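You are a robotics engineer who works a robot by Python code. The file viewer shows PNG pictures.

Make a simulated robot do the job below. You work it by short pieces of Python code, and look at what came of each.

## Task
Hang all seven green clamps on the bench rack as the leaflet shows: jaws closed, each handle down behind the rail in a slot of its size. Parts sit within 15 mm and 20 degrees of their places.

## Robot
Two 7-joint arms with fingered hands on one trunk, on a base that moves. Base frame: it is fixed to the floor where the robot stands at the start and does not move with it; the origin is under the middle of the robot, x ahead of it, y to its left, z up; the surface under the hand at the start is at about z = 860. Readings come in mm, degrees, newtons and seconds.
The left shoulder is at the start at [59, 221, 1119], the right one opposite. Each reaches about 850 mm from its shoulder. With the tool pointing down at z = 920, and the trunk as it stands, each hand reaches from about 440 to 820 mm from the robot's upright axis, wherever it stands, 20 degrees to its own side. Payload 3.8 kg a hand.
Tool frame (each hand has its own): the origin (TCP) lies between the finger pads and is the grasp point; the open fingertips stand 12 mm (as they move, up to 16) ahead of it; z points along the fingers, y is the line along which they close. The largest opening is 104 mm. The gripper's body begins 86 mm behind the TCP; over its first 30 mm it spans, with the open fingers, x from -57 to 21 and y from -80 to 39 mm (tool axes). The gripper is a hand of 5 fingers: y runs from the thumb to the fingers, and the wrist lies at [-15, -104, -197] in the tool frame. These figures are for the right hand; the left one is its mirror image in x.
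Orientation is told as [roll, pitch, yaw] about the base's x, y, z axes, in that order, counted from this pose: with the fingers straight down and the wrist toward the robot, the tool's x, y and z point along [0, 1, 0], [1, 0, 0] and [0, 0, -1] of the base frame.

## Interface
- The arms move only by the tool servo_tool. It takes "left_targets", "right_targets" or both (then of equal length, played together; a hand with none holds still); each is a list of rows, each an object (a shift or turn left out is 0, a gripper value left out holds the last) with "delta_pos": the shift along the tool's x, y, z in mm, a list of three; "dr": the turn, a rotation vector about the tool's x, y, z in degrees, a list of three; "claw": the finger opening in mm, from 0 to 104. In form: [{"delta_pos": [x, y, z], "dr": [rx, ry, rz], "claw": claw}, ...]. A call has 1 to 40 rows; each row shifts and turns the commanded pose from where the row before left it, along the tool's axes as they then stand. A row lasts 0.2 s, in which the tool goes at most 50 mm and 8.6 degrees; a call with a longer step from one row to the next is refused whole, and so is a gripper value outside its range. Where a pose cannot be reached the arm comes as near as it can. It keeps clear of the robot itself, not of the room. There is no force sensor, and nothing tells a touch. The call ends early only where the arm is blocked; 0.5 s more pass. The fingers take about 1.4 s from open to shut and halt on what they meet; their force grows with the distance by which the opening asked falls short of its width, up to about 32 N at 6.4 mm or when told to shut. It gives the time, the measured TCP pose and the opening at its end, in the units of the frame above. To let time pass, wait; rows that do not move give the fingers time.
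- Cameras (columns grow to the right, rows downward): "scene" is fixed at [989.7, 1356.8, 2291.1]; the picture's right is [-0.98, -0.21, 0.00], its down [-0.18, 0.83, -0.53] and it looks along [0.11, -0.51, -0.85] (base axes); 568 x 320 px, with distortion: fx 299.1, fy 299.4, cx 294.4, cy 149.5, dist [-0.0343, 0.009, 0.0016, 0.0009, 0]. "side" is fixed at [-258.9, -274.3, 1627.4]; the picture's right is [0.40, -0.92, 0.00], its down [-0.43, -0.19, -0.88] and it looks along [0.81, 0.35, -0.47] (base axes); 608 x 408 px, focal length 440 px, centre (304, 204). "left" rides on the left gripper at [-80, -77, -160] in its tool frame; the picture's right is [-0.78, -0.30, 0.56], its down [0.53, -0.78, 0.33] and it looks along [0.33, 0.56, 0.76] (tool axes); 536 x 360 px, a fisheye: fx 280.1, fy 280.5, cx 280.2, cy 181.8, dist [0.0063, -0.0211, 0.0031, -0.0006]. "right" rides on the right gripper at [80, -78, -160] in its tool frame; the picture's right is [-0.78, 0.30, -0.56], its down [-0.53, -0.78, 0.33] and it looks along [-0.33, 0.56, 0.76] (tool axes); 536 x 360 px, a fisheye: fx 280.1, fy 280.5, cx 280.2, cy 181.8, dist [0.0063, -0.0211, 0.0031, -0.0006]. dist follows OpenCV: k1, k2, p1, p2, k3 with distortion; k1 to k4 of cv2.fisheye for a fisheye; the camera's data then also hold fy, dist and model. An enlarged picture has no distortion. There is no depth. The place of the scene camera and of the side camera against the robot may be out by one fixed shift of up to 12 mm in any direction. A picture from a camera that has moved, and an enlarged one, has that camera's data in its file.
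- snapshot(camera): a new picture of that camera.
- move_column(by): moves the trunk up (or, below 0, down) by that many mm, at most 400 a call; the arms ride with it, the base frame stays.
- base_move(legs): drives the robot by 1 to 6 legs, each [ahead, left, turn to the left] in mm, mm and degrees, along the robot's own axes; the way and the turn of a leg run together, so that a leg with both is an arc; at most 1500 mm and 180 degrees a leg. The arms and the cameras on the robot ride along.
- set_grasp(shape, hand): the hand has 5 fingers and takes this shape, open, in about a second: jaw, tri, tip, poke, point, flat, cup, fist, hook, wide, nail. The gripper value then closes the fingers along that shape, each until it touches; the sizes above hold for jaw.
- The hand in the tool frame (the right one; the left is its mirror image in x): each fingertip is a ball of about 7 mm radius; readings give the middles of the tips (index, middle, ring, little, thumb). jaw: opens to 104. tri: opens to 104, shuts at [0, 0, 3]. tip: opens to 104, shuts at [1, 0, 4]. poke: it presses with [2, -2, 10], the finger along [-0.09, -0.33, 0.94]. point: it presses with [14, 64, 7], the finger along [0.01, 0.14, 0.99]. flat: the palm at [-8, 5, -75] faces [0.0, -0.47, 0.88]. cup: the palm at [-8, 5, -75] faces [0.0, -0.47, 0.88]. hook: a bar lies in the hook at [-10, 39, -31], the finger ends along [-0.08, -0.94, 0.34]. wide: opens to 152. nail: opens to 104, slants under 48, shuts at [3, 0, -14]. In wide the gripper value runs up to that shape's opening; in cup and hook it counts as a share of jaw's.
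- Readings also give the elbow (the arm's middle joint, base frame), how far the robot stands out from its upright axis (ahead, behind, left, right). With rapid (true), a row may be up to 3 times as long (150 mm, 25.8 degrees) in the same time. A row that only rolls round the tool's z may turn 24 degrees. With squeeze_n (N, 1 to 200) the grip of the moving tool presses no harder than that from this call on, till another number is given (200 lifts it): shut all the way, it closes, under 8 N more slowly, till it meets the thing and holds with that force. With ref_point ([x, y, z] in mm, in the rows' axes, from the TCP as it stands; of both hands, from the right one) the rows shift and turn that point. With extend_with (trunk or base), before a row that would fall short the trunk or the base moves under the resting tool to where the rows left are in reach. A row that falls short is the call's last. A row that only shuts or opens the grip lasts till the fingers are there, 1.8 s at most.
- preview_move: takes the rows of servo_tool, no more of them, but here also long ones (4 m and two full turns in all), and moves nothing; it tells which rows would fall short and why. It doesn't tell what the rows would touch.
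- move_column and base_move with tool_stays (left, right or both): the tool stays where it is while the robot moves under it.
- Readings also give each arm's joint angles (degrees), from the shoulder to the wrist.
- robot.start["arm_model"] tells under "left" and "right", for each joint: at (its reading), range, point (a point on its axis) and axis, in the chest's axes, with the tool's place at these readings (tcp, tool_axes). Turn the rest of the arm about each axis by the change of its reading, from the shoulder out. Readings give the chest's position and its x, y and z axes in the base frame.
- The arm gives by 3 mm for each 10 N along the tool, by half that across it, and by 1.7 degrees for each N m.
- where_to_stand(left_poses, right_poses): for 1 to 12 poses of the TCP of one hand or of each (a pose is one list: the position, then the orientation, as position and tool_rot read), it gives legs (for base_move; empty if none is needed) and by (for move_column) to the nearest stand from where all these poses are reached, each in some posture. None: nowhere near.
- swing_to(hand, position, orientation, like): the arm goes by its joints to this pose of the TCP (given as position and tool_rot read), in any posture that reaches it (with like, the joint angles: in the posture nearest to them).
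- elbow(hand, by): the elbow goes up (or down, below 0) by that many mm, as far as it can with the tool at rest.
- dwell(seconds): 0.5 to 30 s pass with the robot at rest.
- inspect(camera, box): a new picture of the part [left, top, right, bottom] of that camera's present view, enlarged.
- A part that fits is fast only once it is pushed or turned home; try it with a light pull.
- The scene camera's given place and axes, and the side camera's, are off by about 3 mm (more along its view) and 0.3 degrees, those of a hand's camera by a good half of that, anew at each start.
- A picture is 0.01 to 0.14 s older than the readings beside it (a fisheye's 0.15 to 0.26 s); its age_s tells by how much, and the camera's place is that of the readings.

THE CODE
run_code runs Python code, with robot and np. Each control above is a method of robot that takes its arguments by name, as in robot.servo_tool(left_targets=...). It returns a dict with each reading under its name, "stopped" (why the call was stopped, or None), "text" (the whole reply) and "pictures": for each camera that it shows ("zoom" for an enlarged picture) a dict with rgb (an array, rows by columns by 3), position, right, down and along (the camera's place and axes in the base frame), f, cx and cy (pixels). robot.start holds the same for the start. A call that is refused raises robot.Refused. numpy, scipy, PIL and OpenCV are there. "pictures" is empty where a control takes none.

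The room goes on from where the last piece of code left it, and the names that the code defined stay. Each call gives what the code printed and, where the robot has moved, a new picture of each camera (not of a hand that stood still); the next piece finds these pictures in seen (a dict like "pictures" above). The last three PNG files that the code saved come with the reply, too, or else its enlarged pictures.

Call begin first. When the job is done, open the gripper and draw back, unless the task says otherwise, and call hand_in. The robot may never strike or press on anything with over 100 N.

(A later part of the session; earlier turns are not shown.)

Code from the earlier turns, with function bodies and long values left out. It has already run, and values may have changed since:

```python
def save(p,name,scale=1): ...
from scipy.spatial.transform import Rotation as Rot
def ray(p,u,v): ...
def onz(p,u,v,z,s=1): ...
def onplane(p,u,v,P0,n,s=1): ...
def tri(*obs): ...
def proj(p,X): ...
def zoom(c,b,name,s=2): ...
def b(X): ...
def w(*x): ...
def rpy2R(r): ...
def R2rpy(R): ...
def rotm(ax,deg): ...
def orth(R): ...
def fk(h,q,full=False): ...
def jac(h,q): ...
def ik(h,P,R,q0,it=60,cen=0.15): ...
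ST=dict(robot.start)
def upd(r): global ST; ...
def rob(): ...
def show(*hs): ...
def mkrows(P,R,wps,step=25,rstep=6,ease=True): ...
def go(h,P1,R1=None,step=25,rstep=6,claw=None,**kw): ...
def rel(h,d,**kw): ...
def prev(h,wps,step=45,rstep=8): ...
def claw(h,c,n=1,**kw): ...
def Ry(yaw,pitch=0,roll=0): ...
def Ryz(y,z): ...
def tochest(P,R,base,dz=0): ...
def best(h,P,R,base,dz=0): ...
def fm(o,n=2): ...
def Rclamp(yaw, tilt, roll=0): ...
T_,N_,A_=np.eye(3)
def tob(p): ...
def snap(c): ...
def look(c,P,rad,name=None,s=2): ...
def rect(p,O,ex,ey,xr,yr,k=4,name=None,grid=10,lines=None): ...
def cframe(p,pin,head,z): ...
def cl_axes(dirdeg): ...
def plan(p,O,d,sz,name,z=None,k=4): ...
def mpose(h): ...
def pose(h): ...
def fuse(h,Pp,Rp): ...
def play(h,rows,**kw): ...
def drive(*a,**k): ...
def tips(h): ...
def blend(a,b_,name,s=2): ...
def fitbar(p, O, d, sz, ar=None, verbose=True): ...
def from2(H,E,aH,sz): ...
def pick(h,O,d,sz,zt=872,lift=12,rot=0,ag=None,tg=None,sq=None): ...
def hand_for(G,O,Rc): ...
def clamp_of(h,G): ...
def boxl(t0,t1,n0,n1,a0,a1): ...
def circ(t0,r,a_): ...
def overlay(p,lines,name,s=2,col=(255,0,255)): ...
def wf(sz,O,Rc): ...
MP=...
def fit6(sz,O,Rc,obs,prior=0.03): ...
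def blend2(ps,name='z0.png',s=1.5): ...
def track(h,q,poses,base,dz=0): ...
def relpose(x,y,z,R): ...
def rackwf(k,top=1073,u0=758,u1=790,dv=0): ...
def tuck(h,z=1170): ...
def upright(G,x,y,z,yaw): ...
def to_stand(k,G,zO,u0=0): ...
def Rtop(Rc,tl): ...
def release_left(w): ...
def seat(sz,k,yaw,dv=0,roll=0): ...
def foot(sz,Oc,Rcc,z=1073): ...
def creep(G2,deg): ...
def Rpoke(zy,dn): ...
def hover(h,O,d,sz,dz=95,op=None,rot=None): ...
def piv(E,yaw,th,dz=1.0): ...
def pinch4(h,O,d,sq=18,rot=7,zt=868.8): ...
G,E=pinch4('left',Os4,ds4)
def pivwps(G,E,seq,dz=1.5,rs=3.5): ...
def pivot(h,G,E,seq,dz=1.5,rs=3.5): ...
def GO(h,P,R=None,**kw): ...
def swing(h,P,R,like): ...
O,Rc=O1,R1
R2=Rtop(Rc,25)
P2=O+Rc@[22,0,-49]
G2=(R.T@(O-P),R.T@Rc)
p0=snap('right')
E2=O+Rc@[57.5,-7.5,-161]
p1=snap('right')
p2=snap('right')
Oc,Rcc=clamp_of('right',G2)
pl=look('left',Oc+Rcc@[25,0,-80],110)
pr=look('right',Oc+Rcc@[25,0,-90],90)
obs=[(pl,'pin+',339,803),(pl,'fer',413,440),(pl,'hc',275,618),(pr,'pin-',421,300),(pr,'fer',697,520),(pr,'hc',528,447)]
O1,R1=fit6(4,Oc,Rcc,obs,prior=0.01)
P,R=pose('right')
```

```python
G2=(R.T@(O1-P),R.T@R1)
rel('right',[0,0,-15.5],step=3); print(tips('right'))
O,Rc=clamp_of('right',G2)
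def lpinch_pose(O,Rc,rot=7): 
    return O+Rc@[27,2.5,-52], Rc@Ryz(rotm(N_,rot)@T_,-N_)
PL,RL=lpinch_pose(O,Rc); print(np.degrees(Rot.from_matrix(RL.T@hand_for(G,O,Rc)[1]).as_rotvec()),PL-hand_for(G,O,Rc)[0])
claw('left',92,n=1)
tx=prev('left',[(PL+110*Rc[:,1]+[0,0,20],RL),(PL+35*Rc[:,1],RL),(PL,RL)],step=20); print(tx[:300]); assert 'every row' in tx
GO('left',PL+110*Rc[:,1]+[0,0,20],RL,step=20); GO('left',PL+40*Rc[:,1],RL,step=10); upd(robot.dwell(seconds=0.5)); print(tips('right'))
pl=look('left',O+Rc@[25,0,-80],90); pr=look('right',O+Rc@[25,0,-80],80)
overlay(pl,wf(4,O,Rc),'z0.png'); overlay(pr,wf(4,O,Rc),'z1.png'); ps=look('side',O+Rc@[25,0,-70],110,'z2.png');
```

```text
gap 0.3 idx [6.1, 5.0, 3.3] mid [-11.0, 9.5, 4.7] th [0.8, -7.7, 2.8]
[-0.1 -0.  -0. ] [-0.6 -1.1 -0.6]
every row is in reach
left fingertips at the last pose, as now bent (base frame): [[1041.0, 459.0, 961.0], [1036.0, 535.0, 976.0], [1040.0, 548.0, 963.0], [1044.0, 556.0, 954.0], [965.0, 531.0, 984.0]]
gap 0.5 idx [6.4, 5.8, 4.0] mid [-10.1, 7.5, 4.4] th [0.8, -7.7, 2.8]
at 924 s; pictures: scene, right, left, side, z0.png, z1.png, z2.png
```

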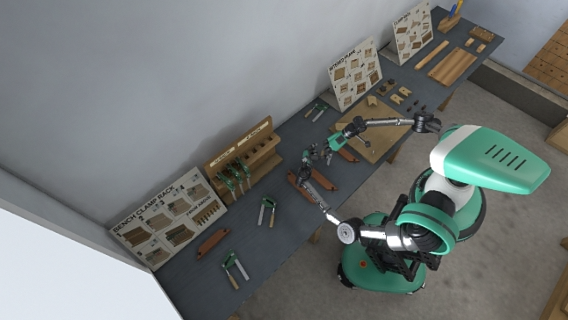

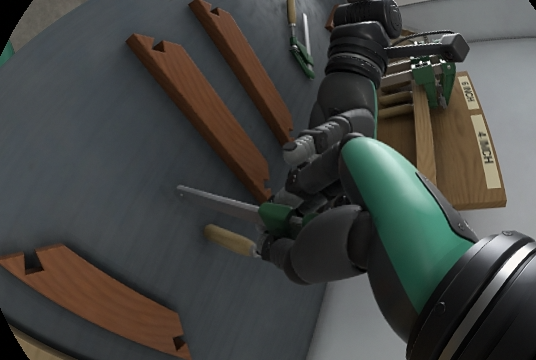

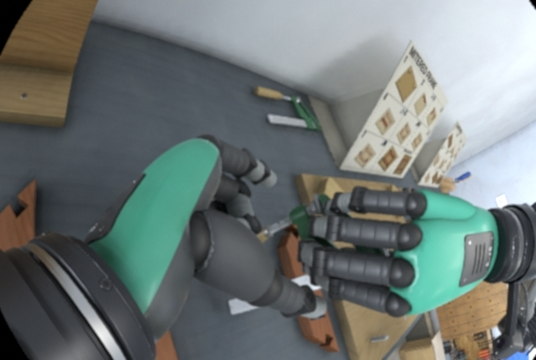

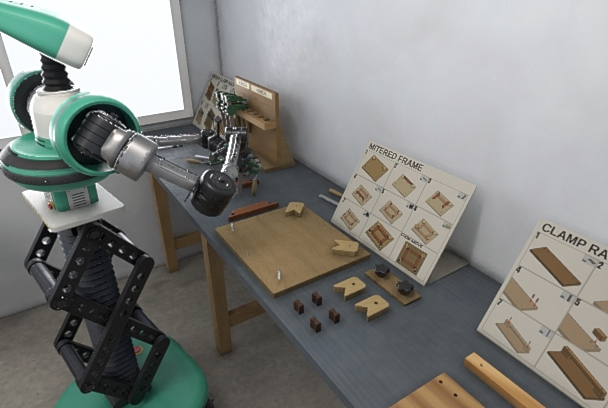

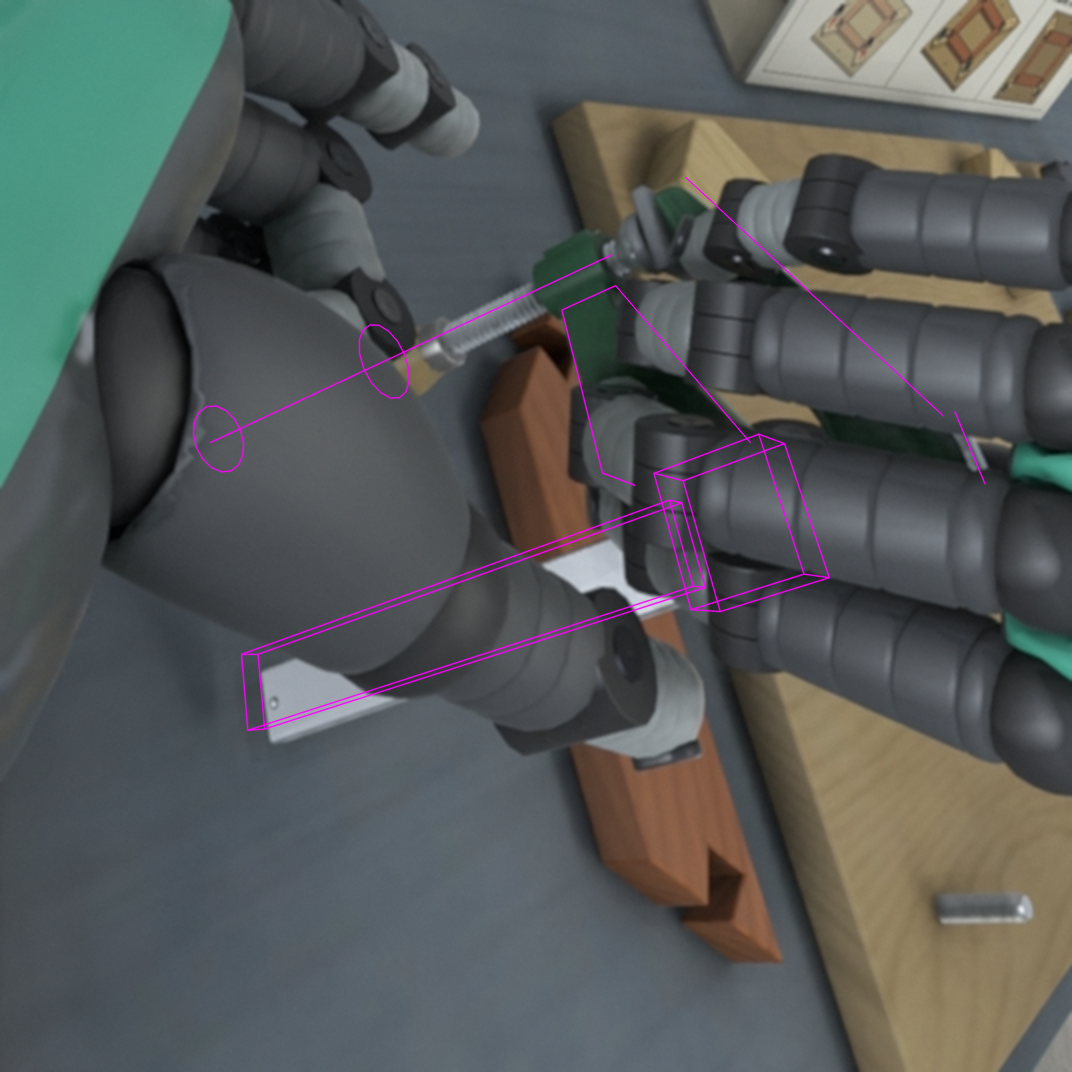

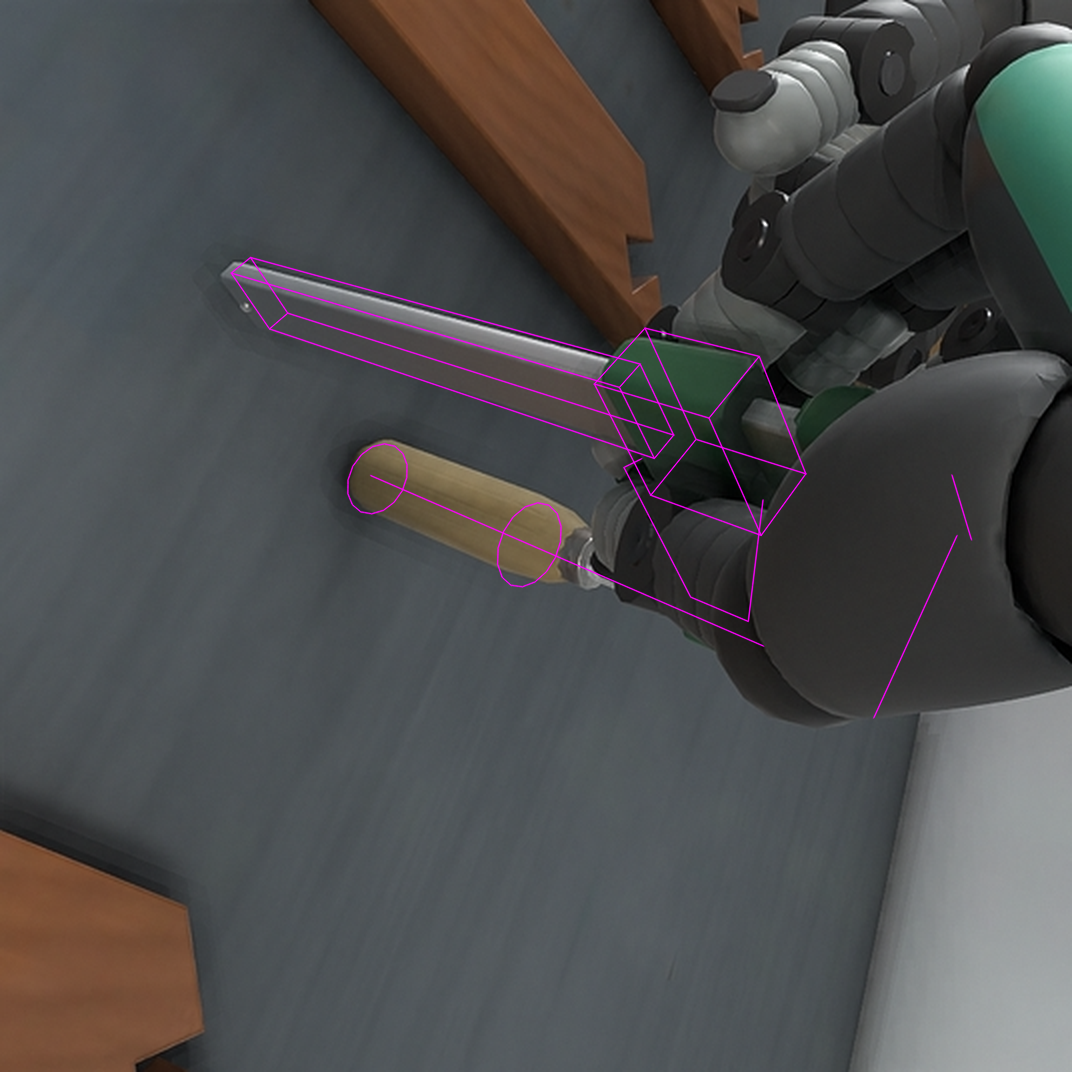

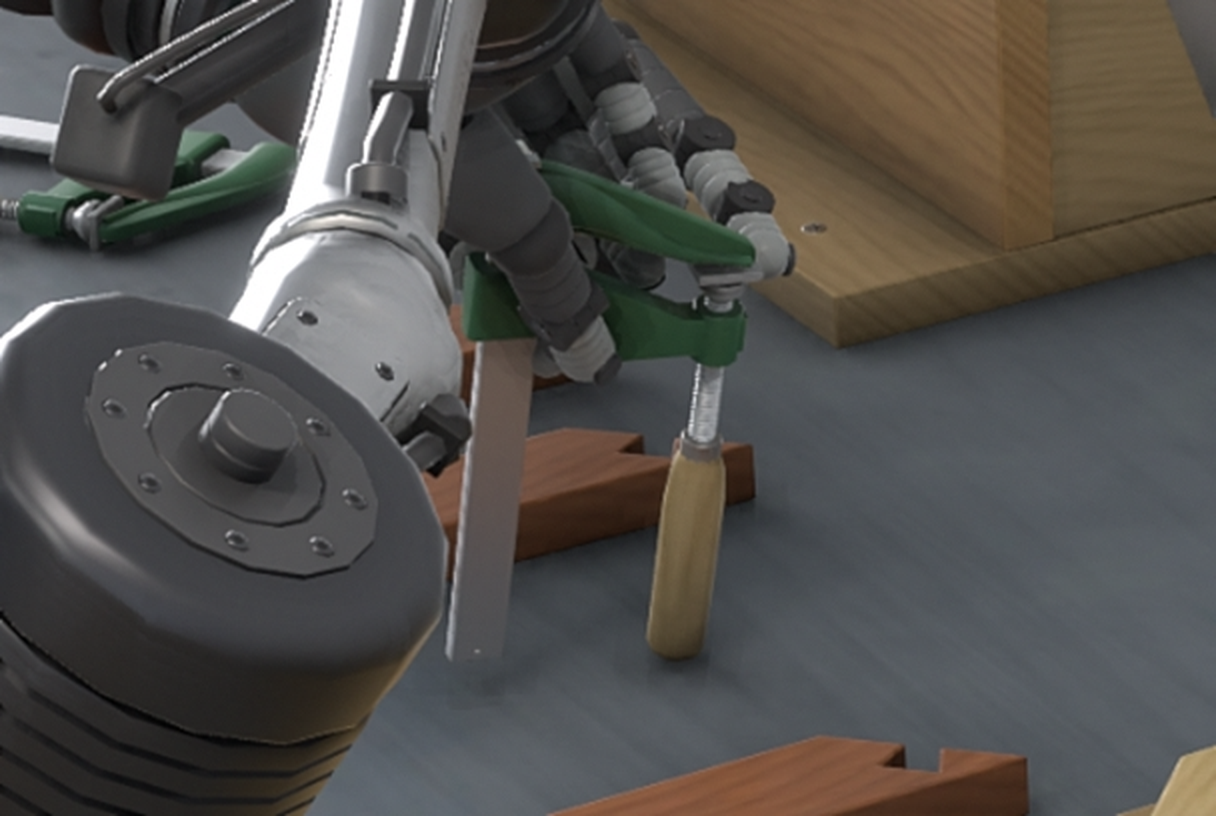

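```python
obs=[(pl,'pin+',273,702),(pl,'fer',437,345),(pl,'pad',652,226),(pl,'top',968,448),(pr,'pin-',246,307),(pr,'fer',580,562),(pr,'hc',380,473)]
O1,R1=fit6(4,O,Rc,obs,prior=0.02); print(np.degrees(Rot.from_matrix(Rc.T@R1).as_rotvec()),Rc.T@(O1-O))
O,Rc=O1,R1; PL,RL=lpinch_pose(O,Rc); PL=PL+Rc@[0,0.3,0]
GO('left',PL+20*Rc[:,1],RL,step=6,rstep=2); GO('left',PL,RL,step=4); print(tips('left'),tips('right'))
claw('left',78,n=2,squeeze_n=18); claw('left',50,n=4); print(tips('left'),tips('right'))
P,R=pose('left'); print([Rc.T@(P+R@ST['left_fingertips'][i]-O) for i in (0,4)])
pl=look('left',O+Rc@[25,0,-70],90); pr=look('right',O+Rc@[25,0,-80],80)
overlay(pl,wf(4,O,Rc),'z0.png'); overlay(pr,wf(4,O,Rc),'z1.png'); ps=look('side',O+Rc@[25,0,-70],110,'z2.png');
```

```text
O [ 546.1  956.2 1027.6] rpy [12.   6.  -8.9] res [0.7 0.8 1.2 0.8 0.1 0.9 0.7]
[-1.1  1.1  2.7] [0.3 0.3 1.5]
gap 90.8 idx [0.0, 53.7, 3.4] mid [9.2, -3.9, -47.0] th [0.7, -55.0, 2.7] gap 0.7 idx [4.5, 6.1, 3.7] mid [-10.9, 8.2, 3.2] th [-0.6, -7.9, 2.9]
gap 75.1 idx [-0.8, 41.2, 3.9] mid [9.2, -1.5, -58.0] th [-0.2, -44.0, 3.2] gap 0.8 idx [4.5, 6.1, 3.7] mid [-10.9, 8.2, 3.2] th [-0.6, -7.9, 2.9]
[array([ 68.3,  -0.4, -55.7]), array([-16.3,   0.4, -45.9])]
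at 930 s; pictures: scene, left, side, z0.png, z1.png, z2.png
```

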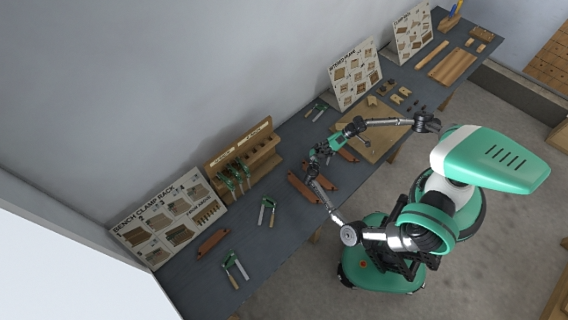

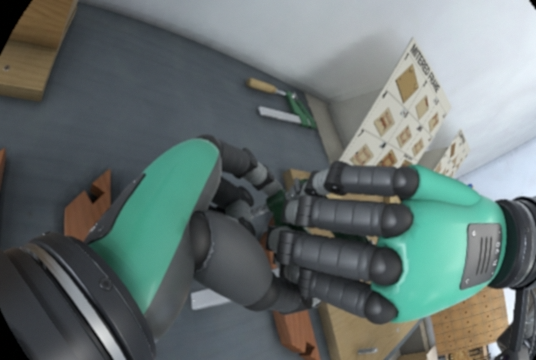

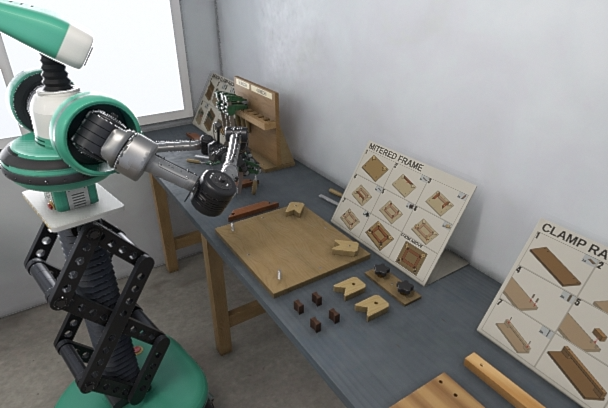

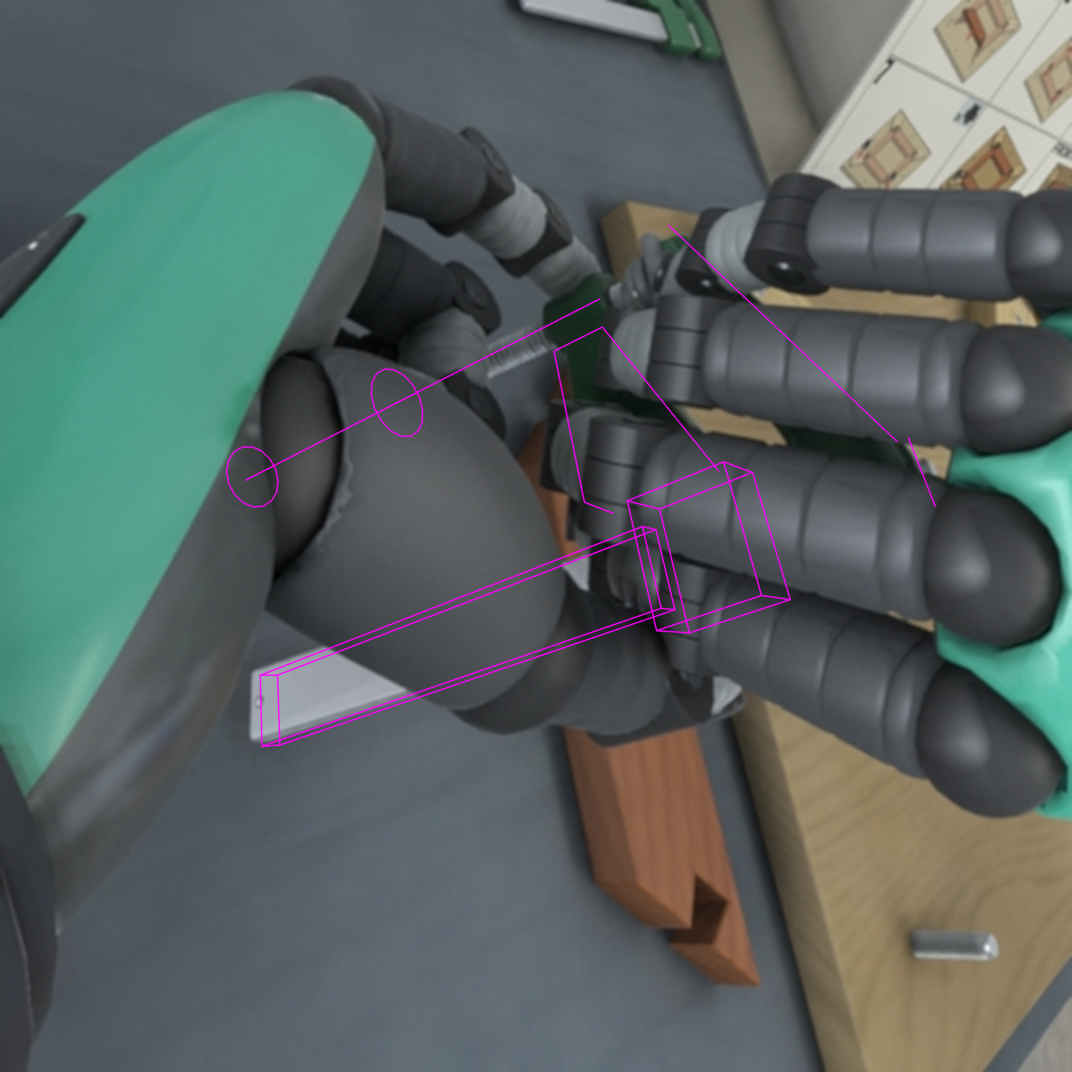

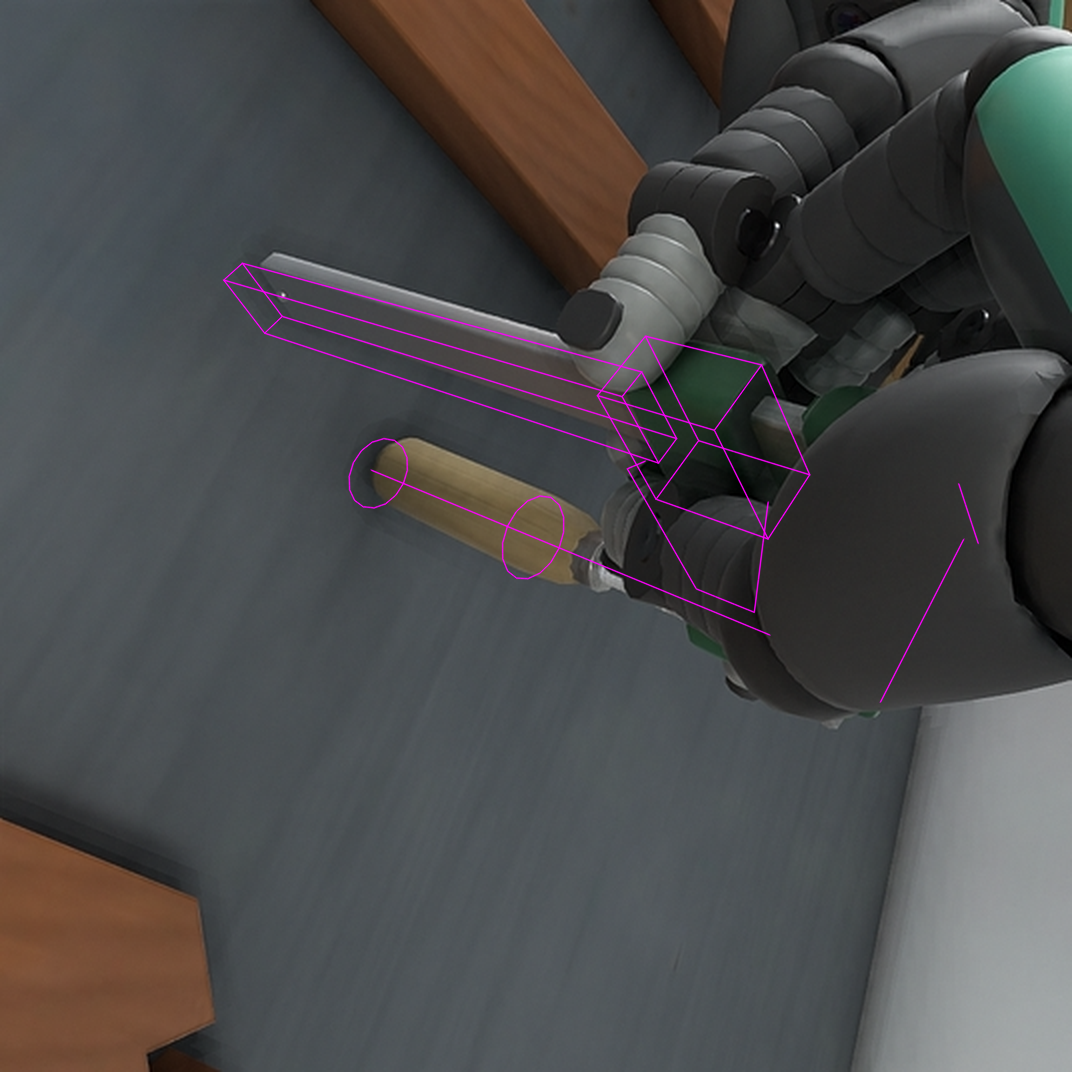

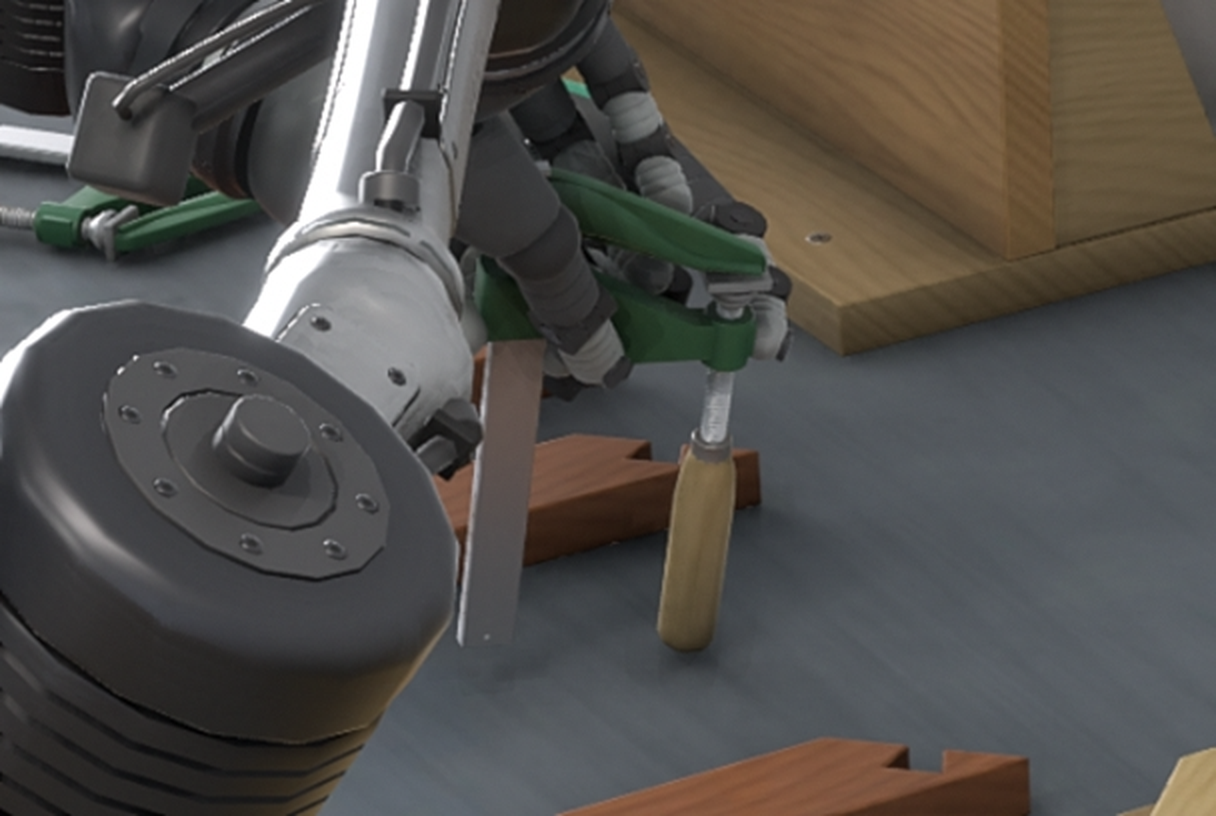

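```python
claw('right',12,n=2); print(tips('left')); claw('right',22,n=2); print(tips('left'),tips('right'))
P,R=pose('right'); GO('right',P+Rc@[5,0,12],R,step=3); print(tips('left'))
R2=Rtop(Rc,10); P2=O+Rc@[26,0,-49]
GO('right',P+Rc@[4,3,40],R,step=5); GO('right',P2-75*R2[:,2],R2,step=7,rstep=3); print(tips('left'))
claw('right',28,n=2)
pl=look('left',O+Rc@[25,0,-60],90); pr=look('right',O+Rc@[25,0,-70],80)
overlay(pl,wf(4,O,Rc),'z0.png'); overlay(pr,wf(4,O,Rc),'z1.png')
```

```text
gap 75.2 idx [-0.2, 41.2, 3.8] mid [9.0, -3.1, -57.4] th [-0.2, -44.0, 3.2]
gap 75.7 idx [0.1, 39.8, 3.9] mid [9.0, -3.1, -57.4] th [1.0, -45.7, 3.5] gap 22.6 idx [5.7, 20.5, 4.6] mid [-11.1, 17.6, 4.1] th [-0.3, -18.8, 3.1]
gap 76.2 idx [0.1, 39.8, 3.9] mid [9.0, -3.1, -57.4] th [0.7, -47.0, 4.3]
gap 76.5 idx [0.1, 39.8, 3.9] mid [9.0, -3.1, -57.4] th [0.2, -46.0, 4.4]
at 940 s; pictures: scene, right, side, z0.png, z1.png
```

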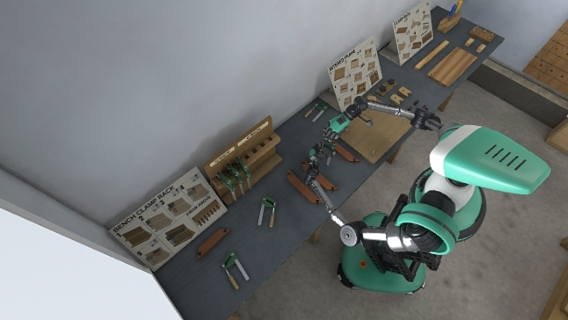

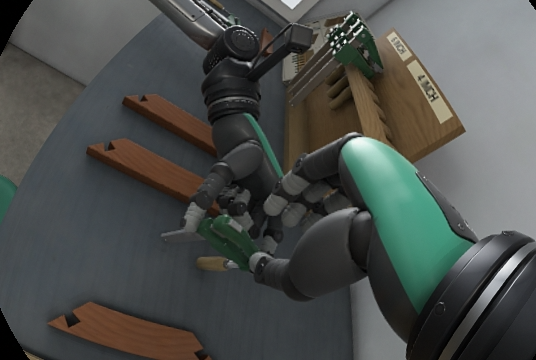

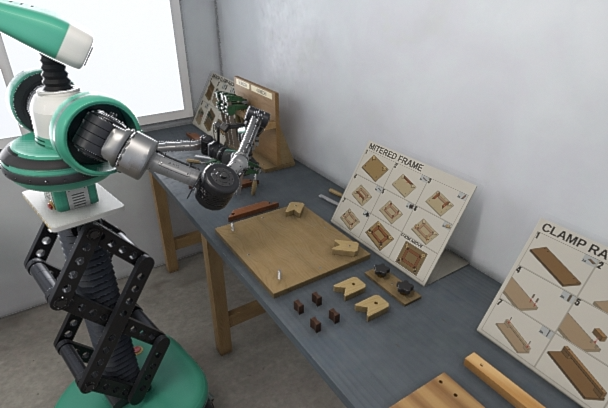

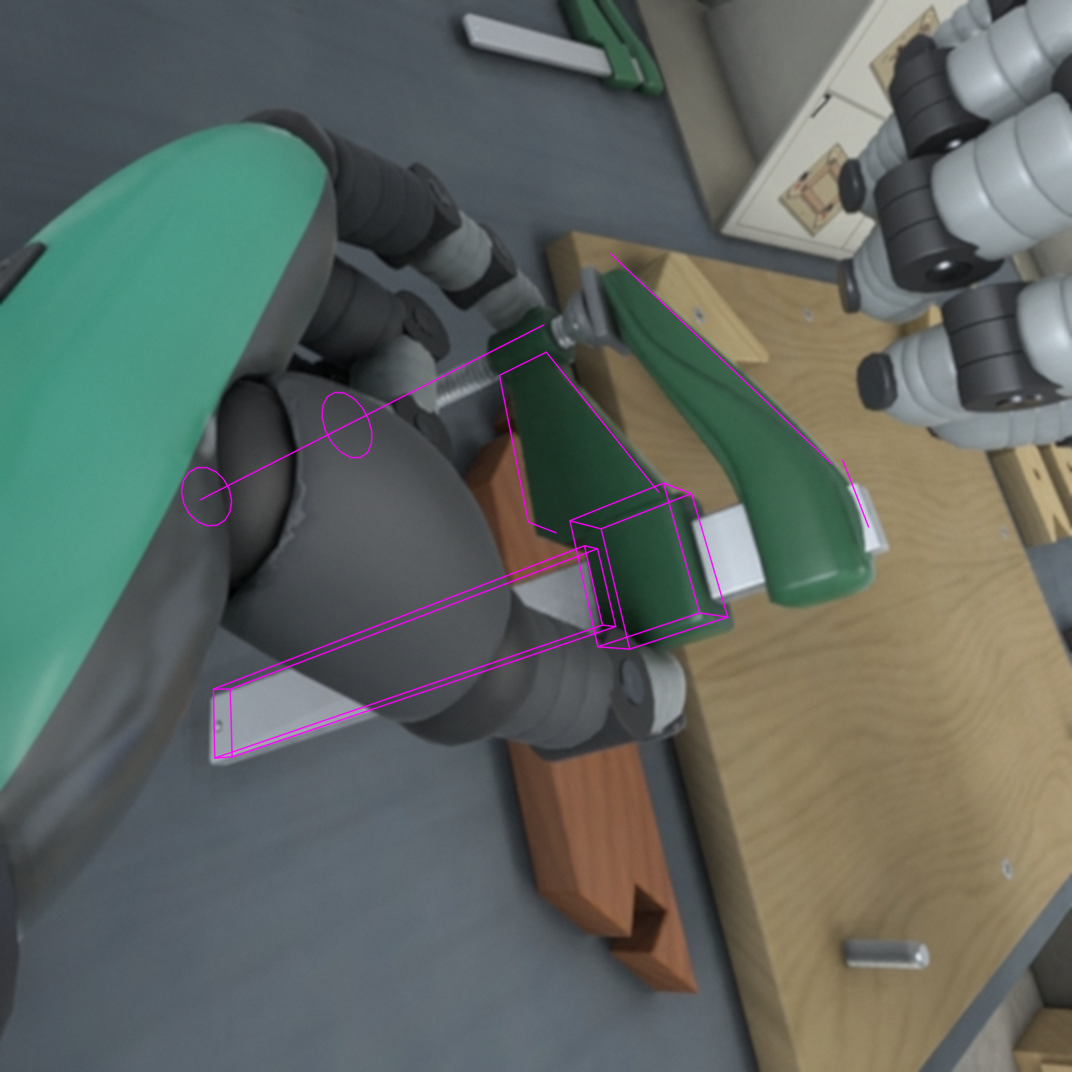

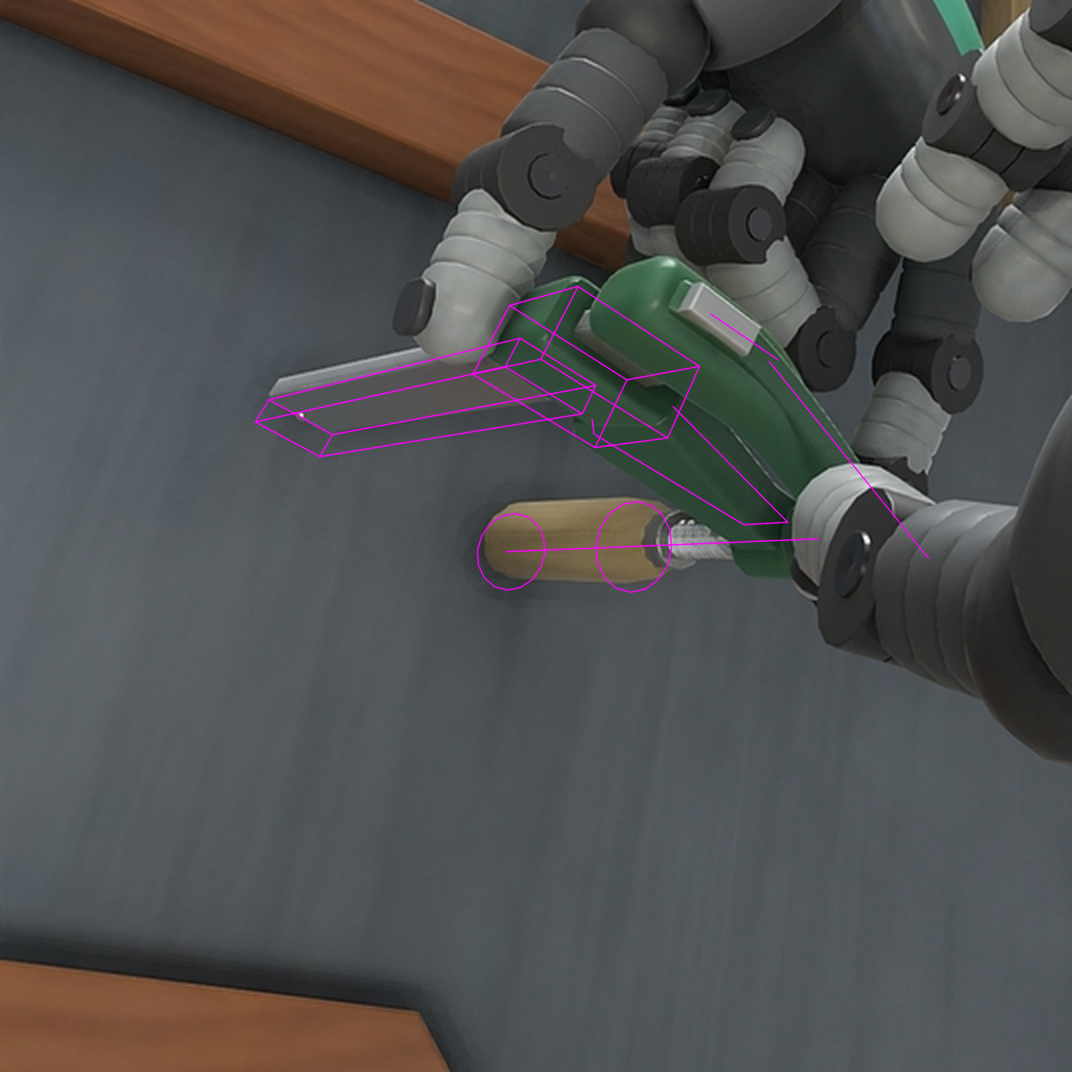

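```python
obs=[(pl,'pin+',218,726),(pl,'pad',602,312),(pl,'top',870,518),(pr,'pin-',301,415),(pr,'fer',668,541),(pr,'hc',516,540),(pr,'top',720,318)]
O1,R1=fit6(4,O,Rc,obs,prior=0.02); print(np.degrees(Rot.from_matrix(Rc.T@R1).as_rotvec()),Rc.T@(O1-O))
P,R=pose('left'); print([R1.T@(P+R@ST['left_fingertips'][i]-O1) for i in (0,4)])
O,Rc=O1,R1; R2=Rtop(Rc,10); P2=O+Rc@[26.5,0,-48.5]
GO('right',P2-62*R2[:,2],R2,step=8,rstep=2); GO('right',P2-25*R2[:,2],R2,step=6); GO('right',P2,R2,step=4); print(pose('right')[0]-P2,tips('left'),tips('right'))
claw('right',14,n=1); claw('right',0,n=4,squeeze_n=18); print(ST['right_fingertips'],tips('right'),tips('left'))
P,R=pose('right'); print([Rc.T@(P+R@ST['right_fingertips'][i]-O) for i in range(5)])
pl=look('left',O+Rc@[25,0,-50],70); pr=look('right',O+Rc@[25,0,-60],70)
overlay(pl,wf(4,O,Rc),'z0.png'); overlay(pr,wf(4,O,Rc),'z1.png'); ps=look('side',O+Rc@[25,0,-70],110,'z2.png');
```

```text
O [ 541.9  956.4 1029.9] rpy [ 13.2   5.8 -11.7] res [0.5 0.9 0.3 0.6 0.5 0.3 0.4]
[ 1.5 -0.9 -2.7] [-4.5 -0.   1.9]
[array([ 70.4,   1.4, -59.4]), array([-14.5,  -2.7, -47.7])]
[-0.2 -0.4  0.6] gap 76.5 idx [0.1, 39.8, 3.9] mid [9.0, -3.1, -57.4] th [0.2, -46.0, 4.4] gap 28.2 idx [6.4, 20.6, 4.0] mid [-11.3, 21.4, 3.6] th [0.4, -22.4, 3.0]
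[[7.7, 8.2, 4.1], [-10.8, 7.6, 3.5], [-27.7, 8.5, -0.9], [-43.2, 6.4, -12.5], [-0.4, -9.8, 2.5]] gap 0.7 idx [7.7, 8.2, 4.1] mid [-10.8, 7.6, 3.5] th [-0.4, -9.8, 2.5] gap 76.5 idx [0.1, 39.8, 3.9] mid [9.0, -3.1, -57.4] th [0.2, -46.0, 4.4]
[array([ 19.2,   7.5, -52.4]), array([ 37.3,   6.9, -48.7]), array([ 53.2,   7.8, -41.5]), array([ 66.5,   5.7, -27.5]), array([ 26.9, -10.5, -49.5])]
at 948 s; pictures: scene, right, side, z0.png, z1.png, z2.png
```

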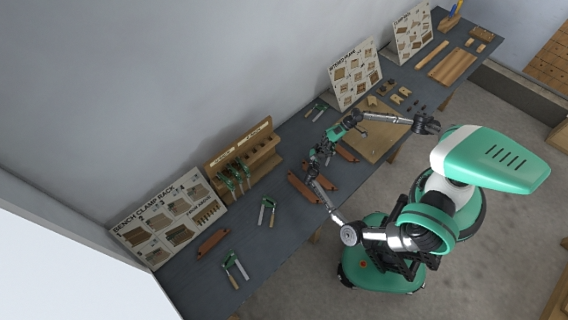

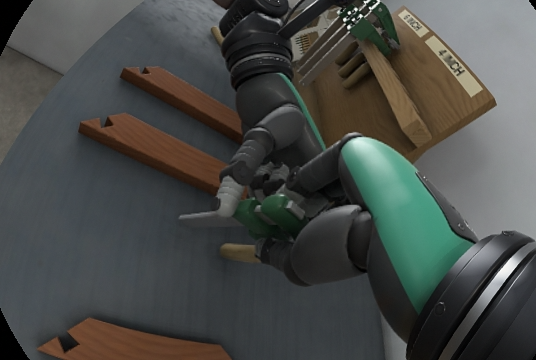

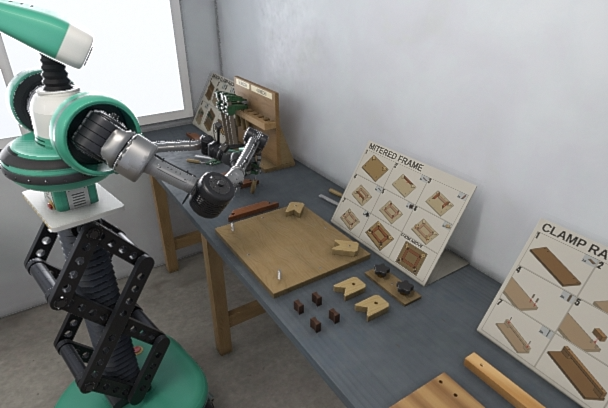

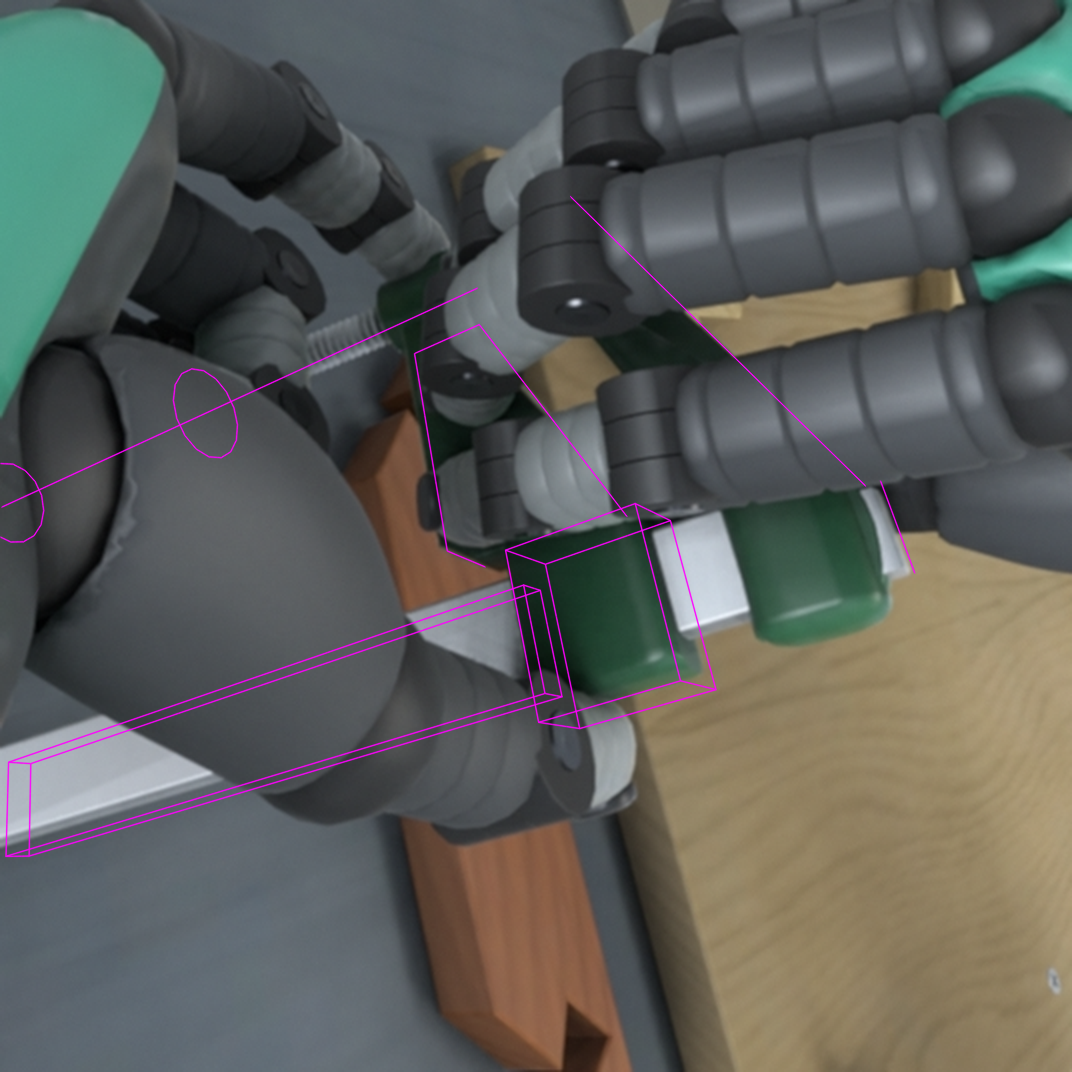

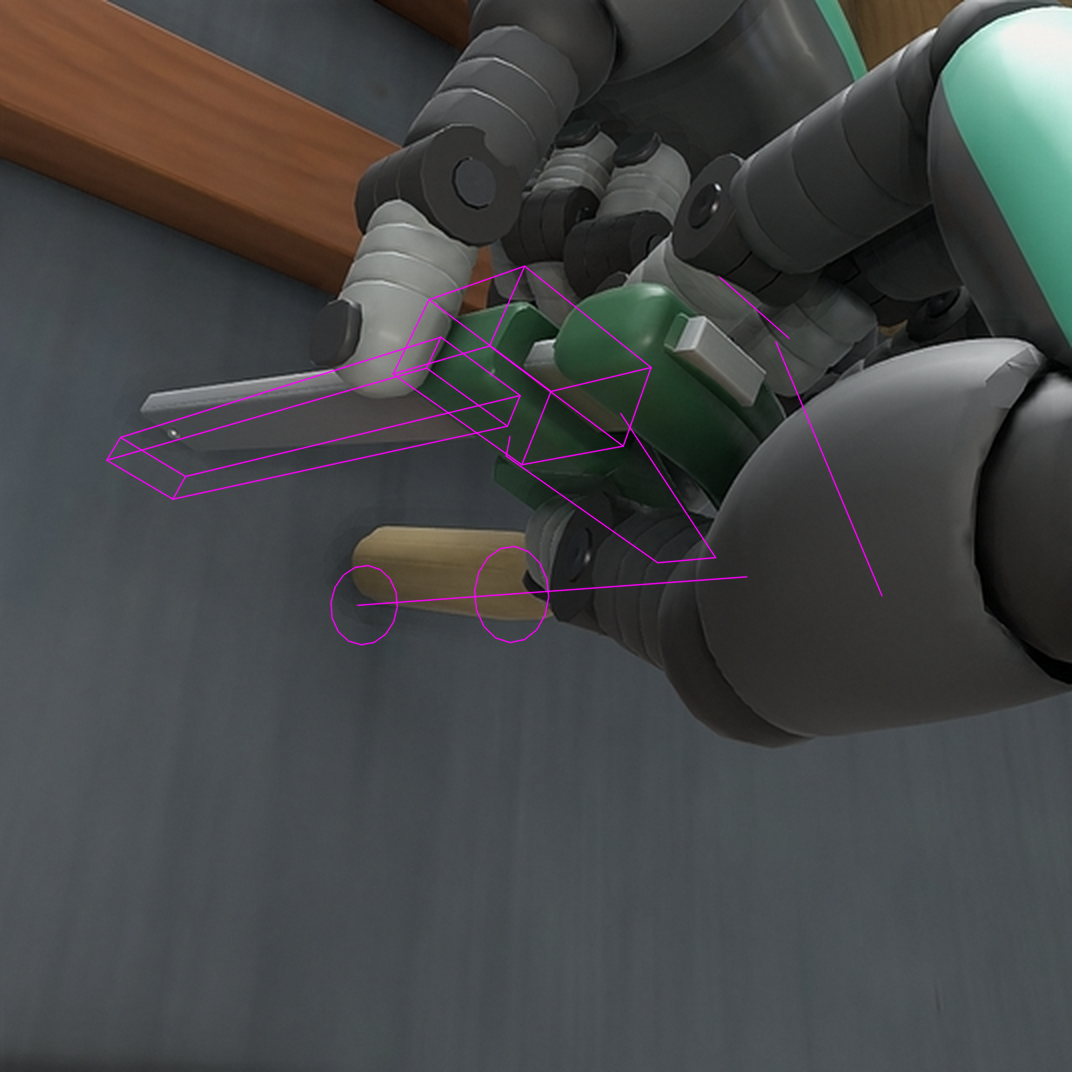

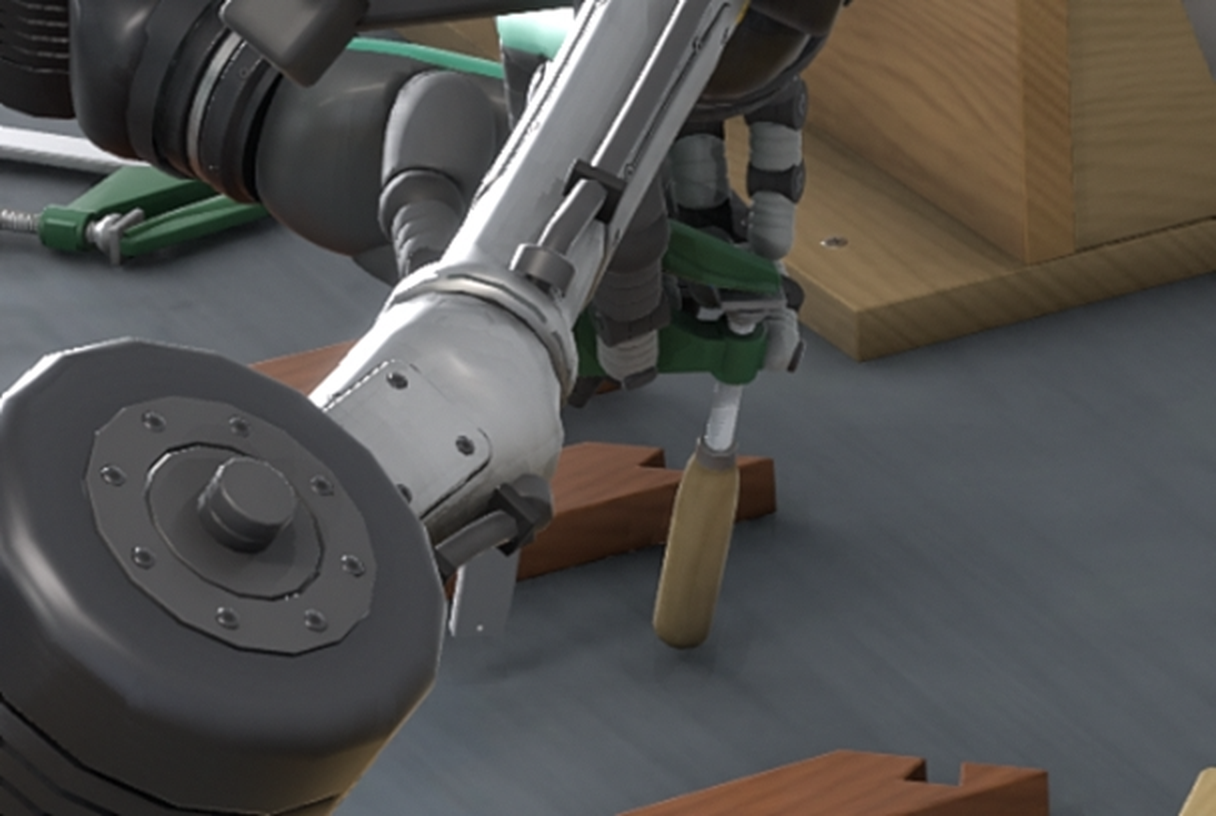

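```python
claw('left',82,n=2); claw('left',92,n=3); print(tips('left'),tips('right'))
rel('left',25*Rc[:,1],step=5); rel('left',75*Rc[:,1]+[0,0,10],step=15); print(tips('right'))
P,R=pose('right'); G2=(R.T@(O-P),R.T@Rc); p0=snap('right')
rel('right',[0,0,15],step=5); upd(robot.dwell(seconds=3)); print(tips('right')); p1=snap('right')
upd(robot.dwell(seconds=6)); print(tips('right')); p2=snap('right')
blend2([p0,p1,p2],'z2.png',1.4)
Oc,Rcc=clamp_of('right',G2)
pl=look('left',Oc+Rcc@[25,0,-80],100); pr=look('right',Oc+Rcc@[25,0,-70],85)
overlay(pl,wf(4,Oc,Rcc),'z0.png'); overlay(pr,wf(4,Oc,Rcc),'z1.png')
```

```text
gap 93.5 idx [-0.4, 52.7, 4.1] mid [9.0, -4.0, -46.8] th [0.6, -54.1, 2.8] gap 0.4 idx [7.3, 8.4, 4.3] mid [-10.8, 7.6, 3.5] th [0.1, -9.8, 3.8]
gap 0.3 idx [5.5, 8.7, 5.1] mid [-10.8, 7.6, 3.5] th [-0.1, -10.5, 3.6]
gap 1.0 idx [5.8, 8.7, 4.0] mid [-9.8, 8.3, 4.1] th [-0.1, -10.5, 3.6]
gap 0.8 idx [5.9, 9.3, 5.0] mid [-9.8, 8.3, 4.1] th [-0.1, -10.5, 3.6]
at 964 s; pictures: scene, right, left, side, z2.png, z0.png, z1.png
```

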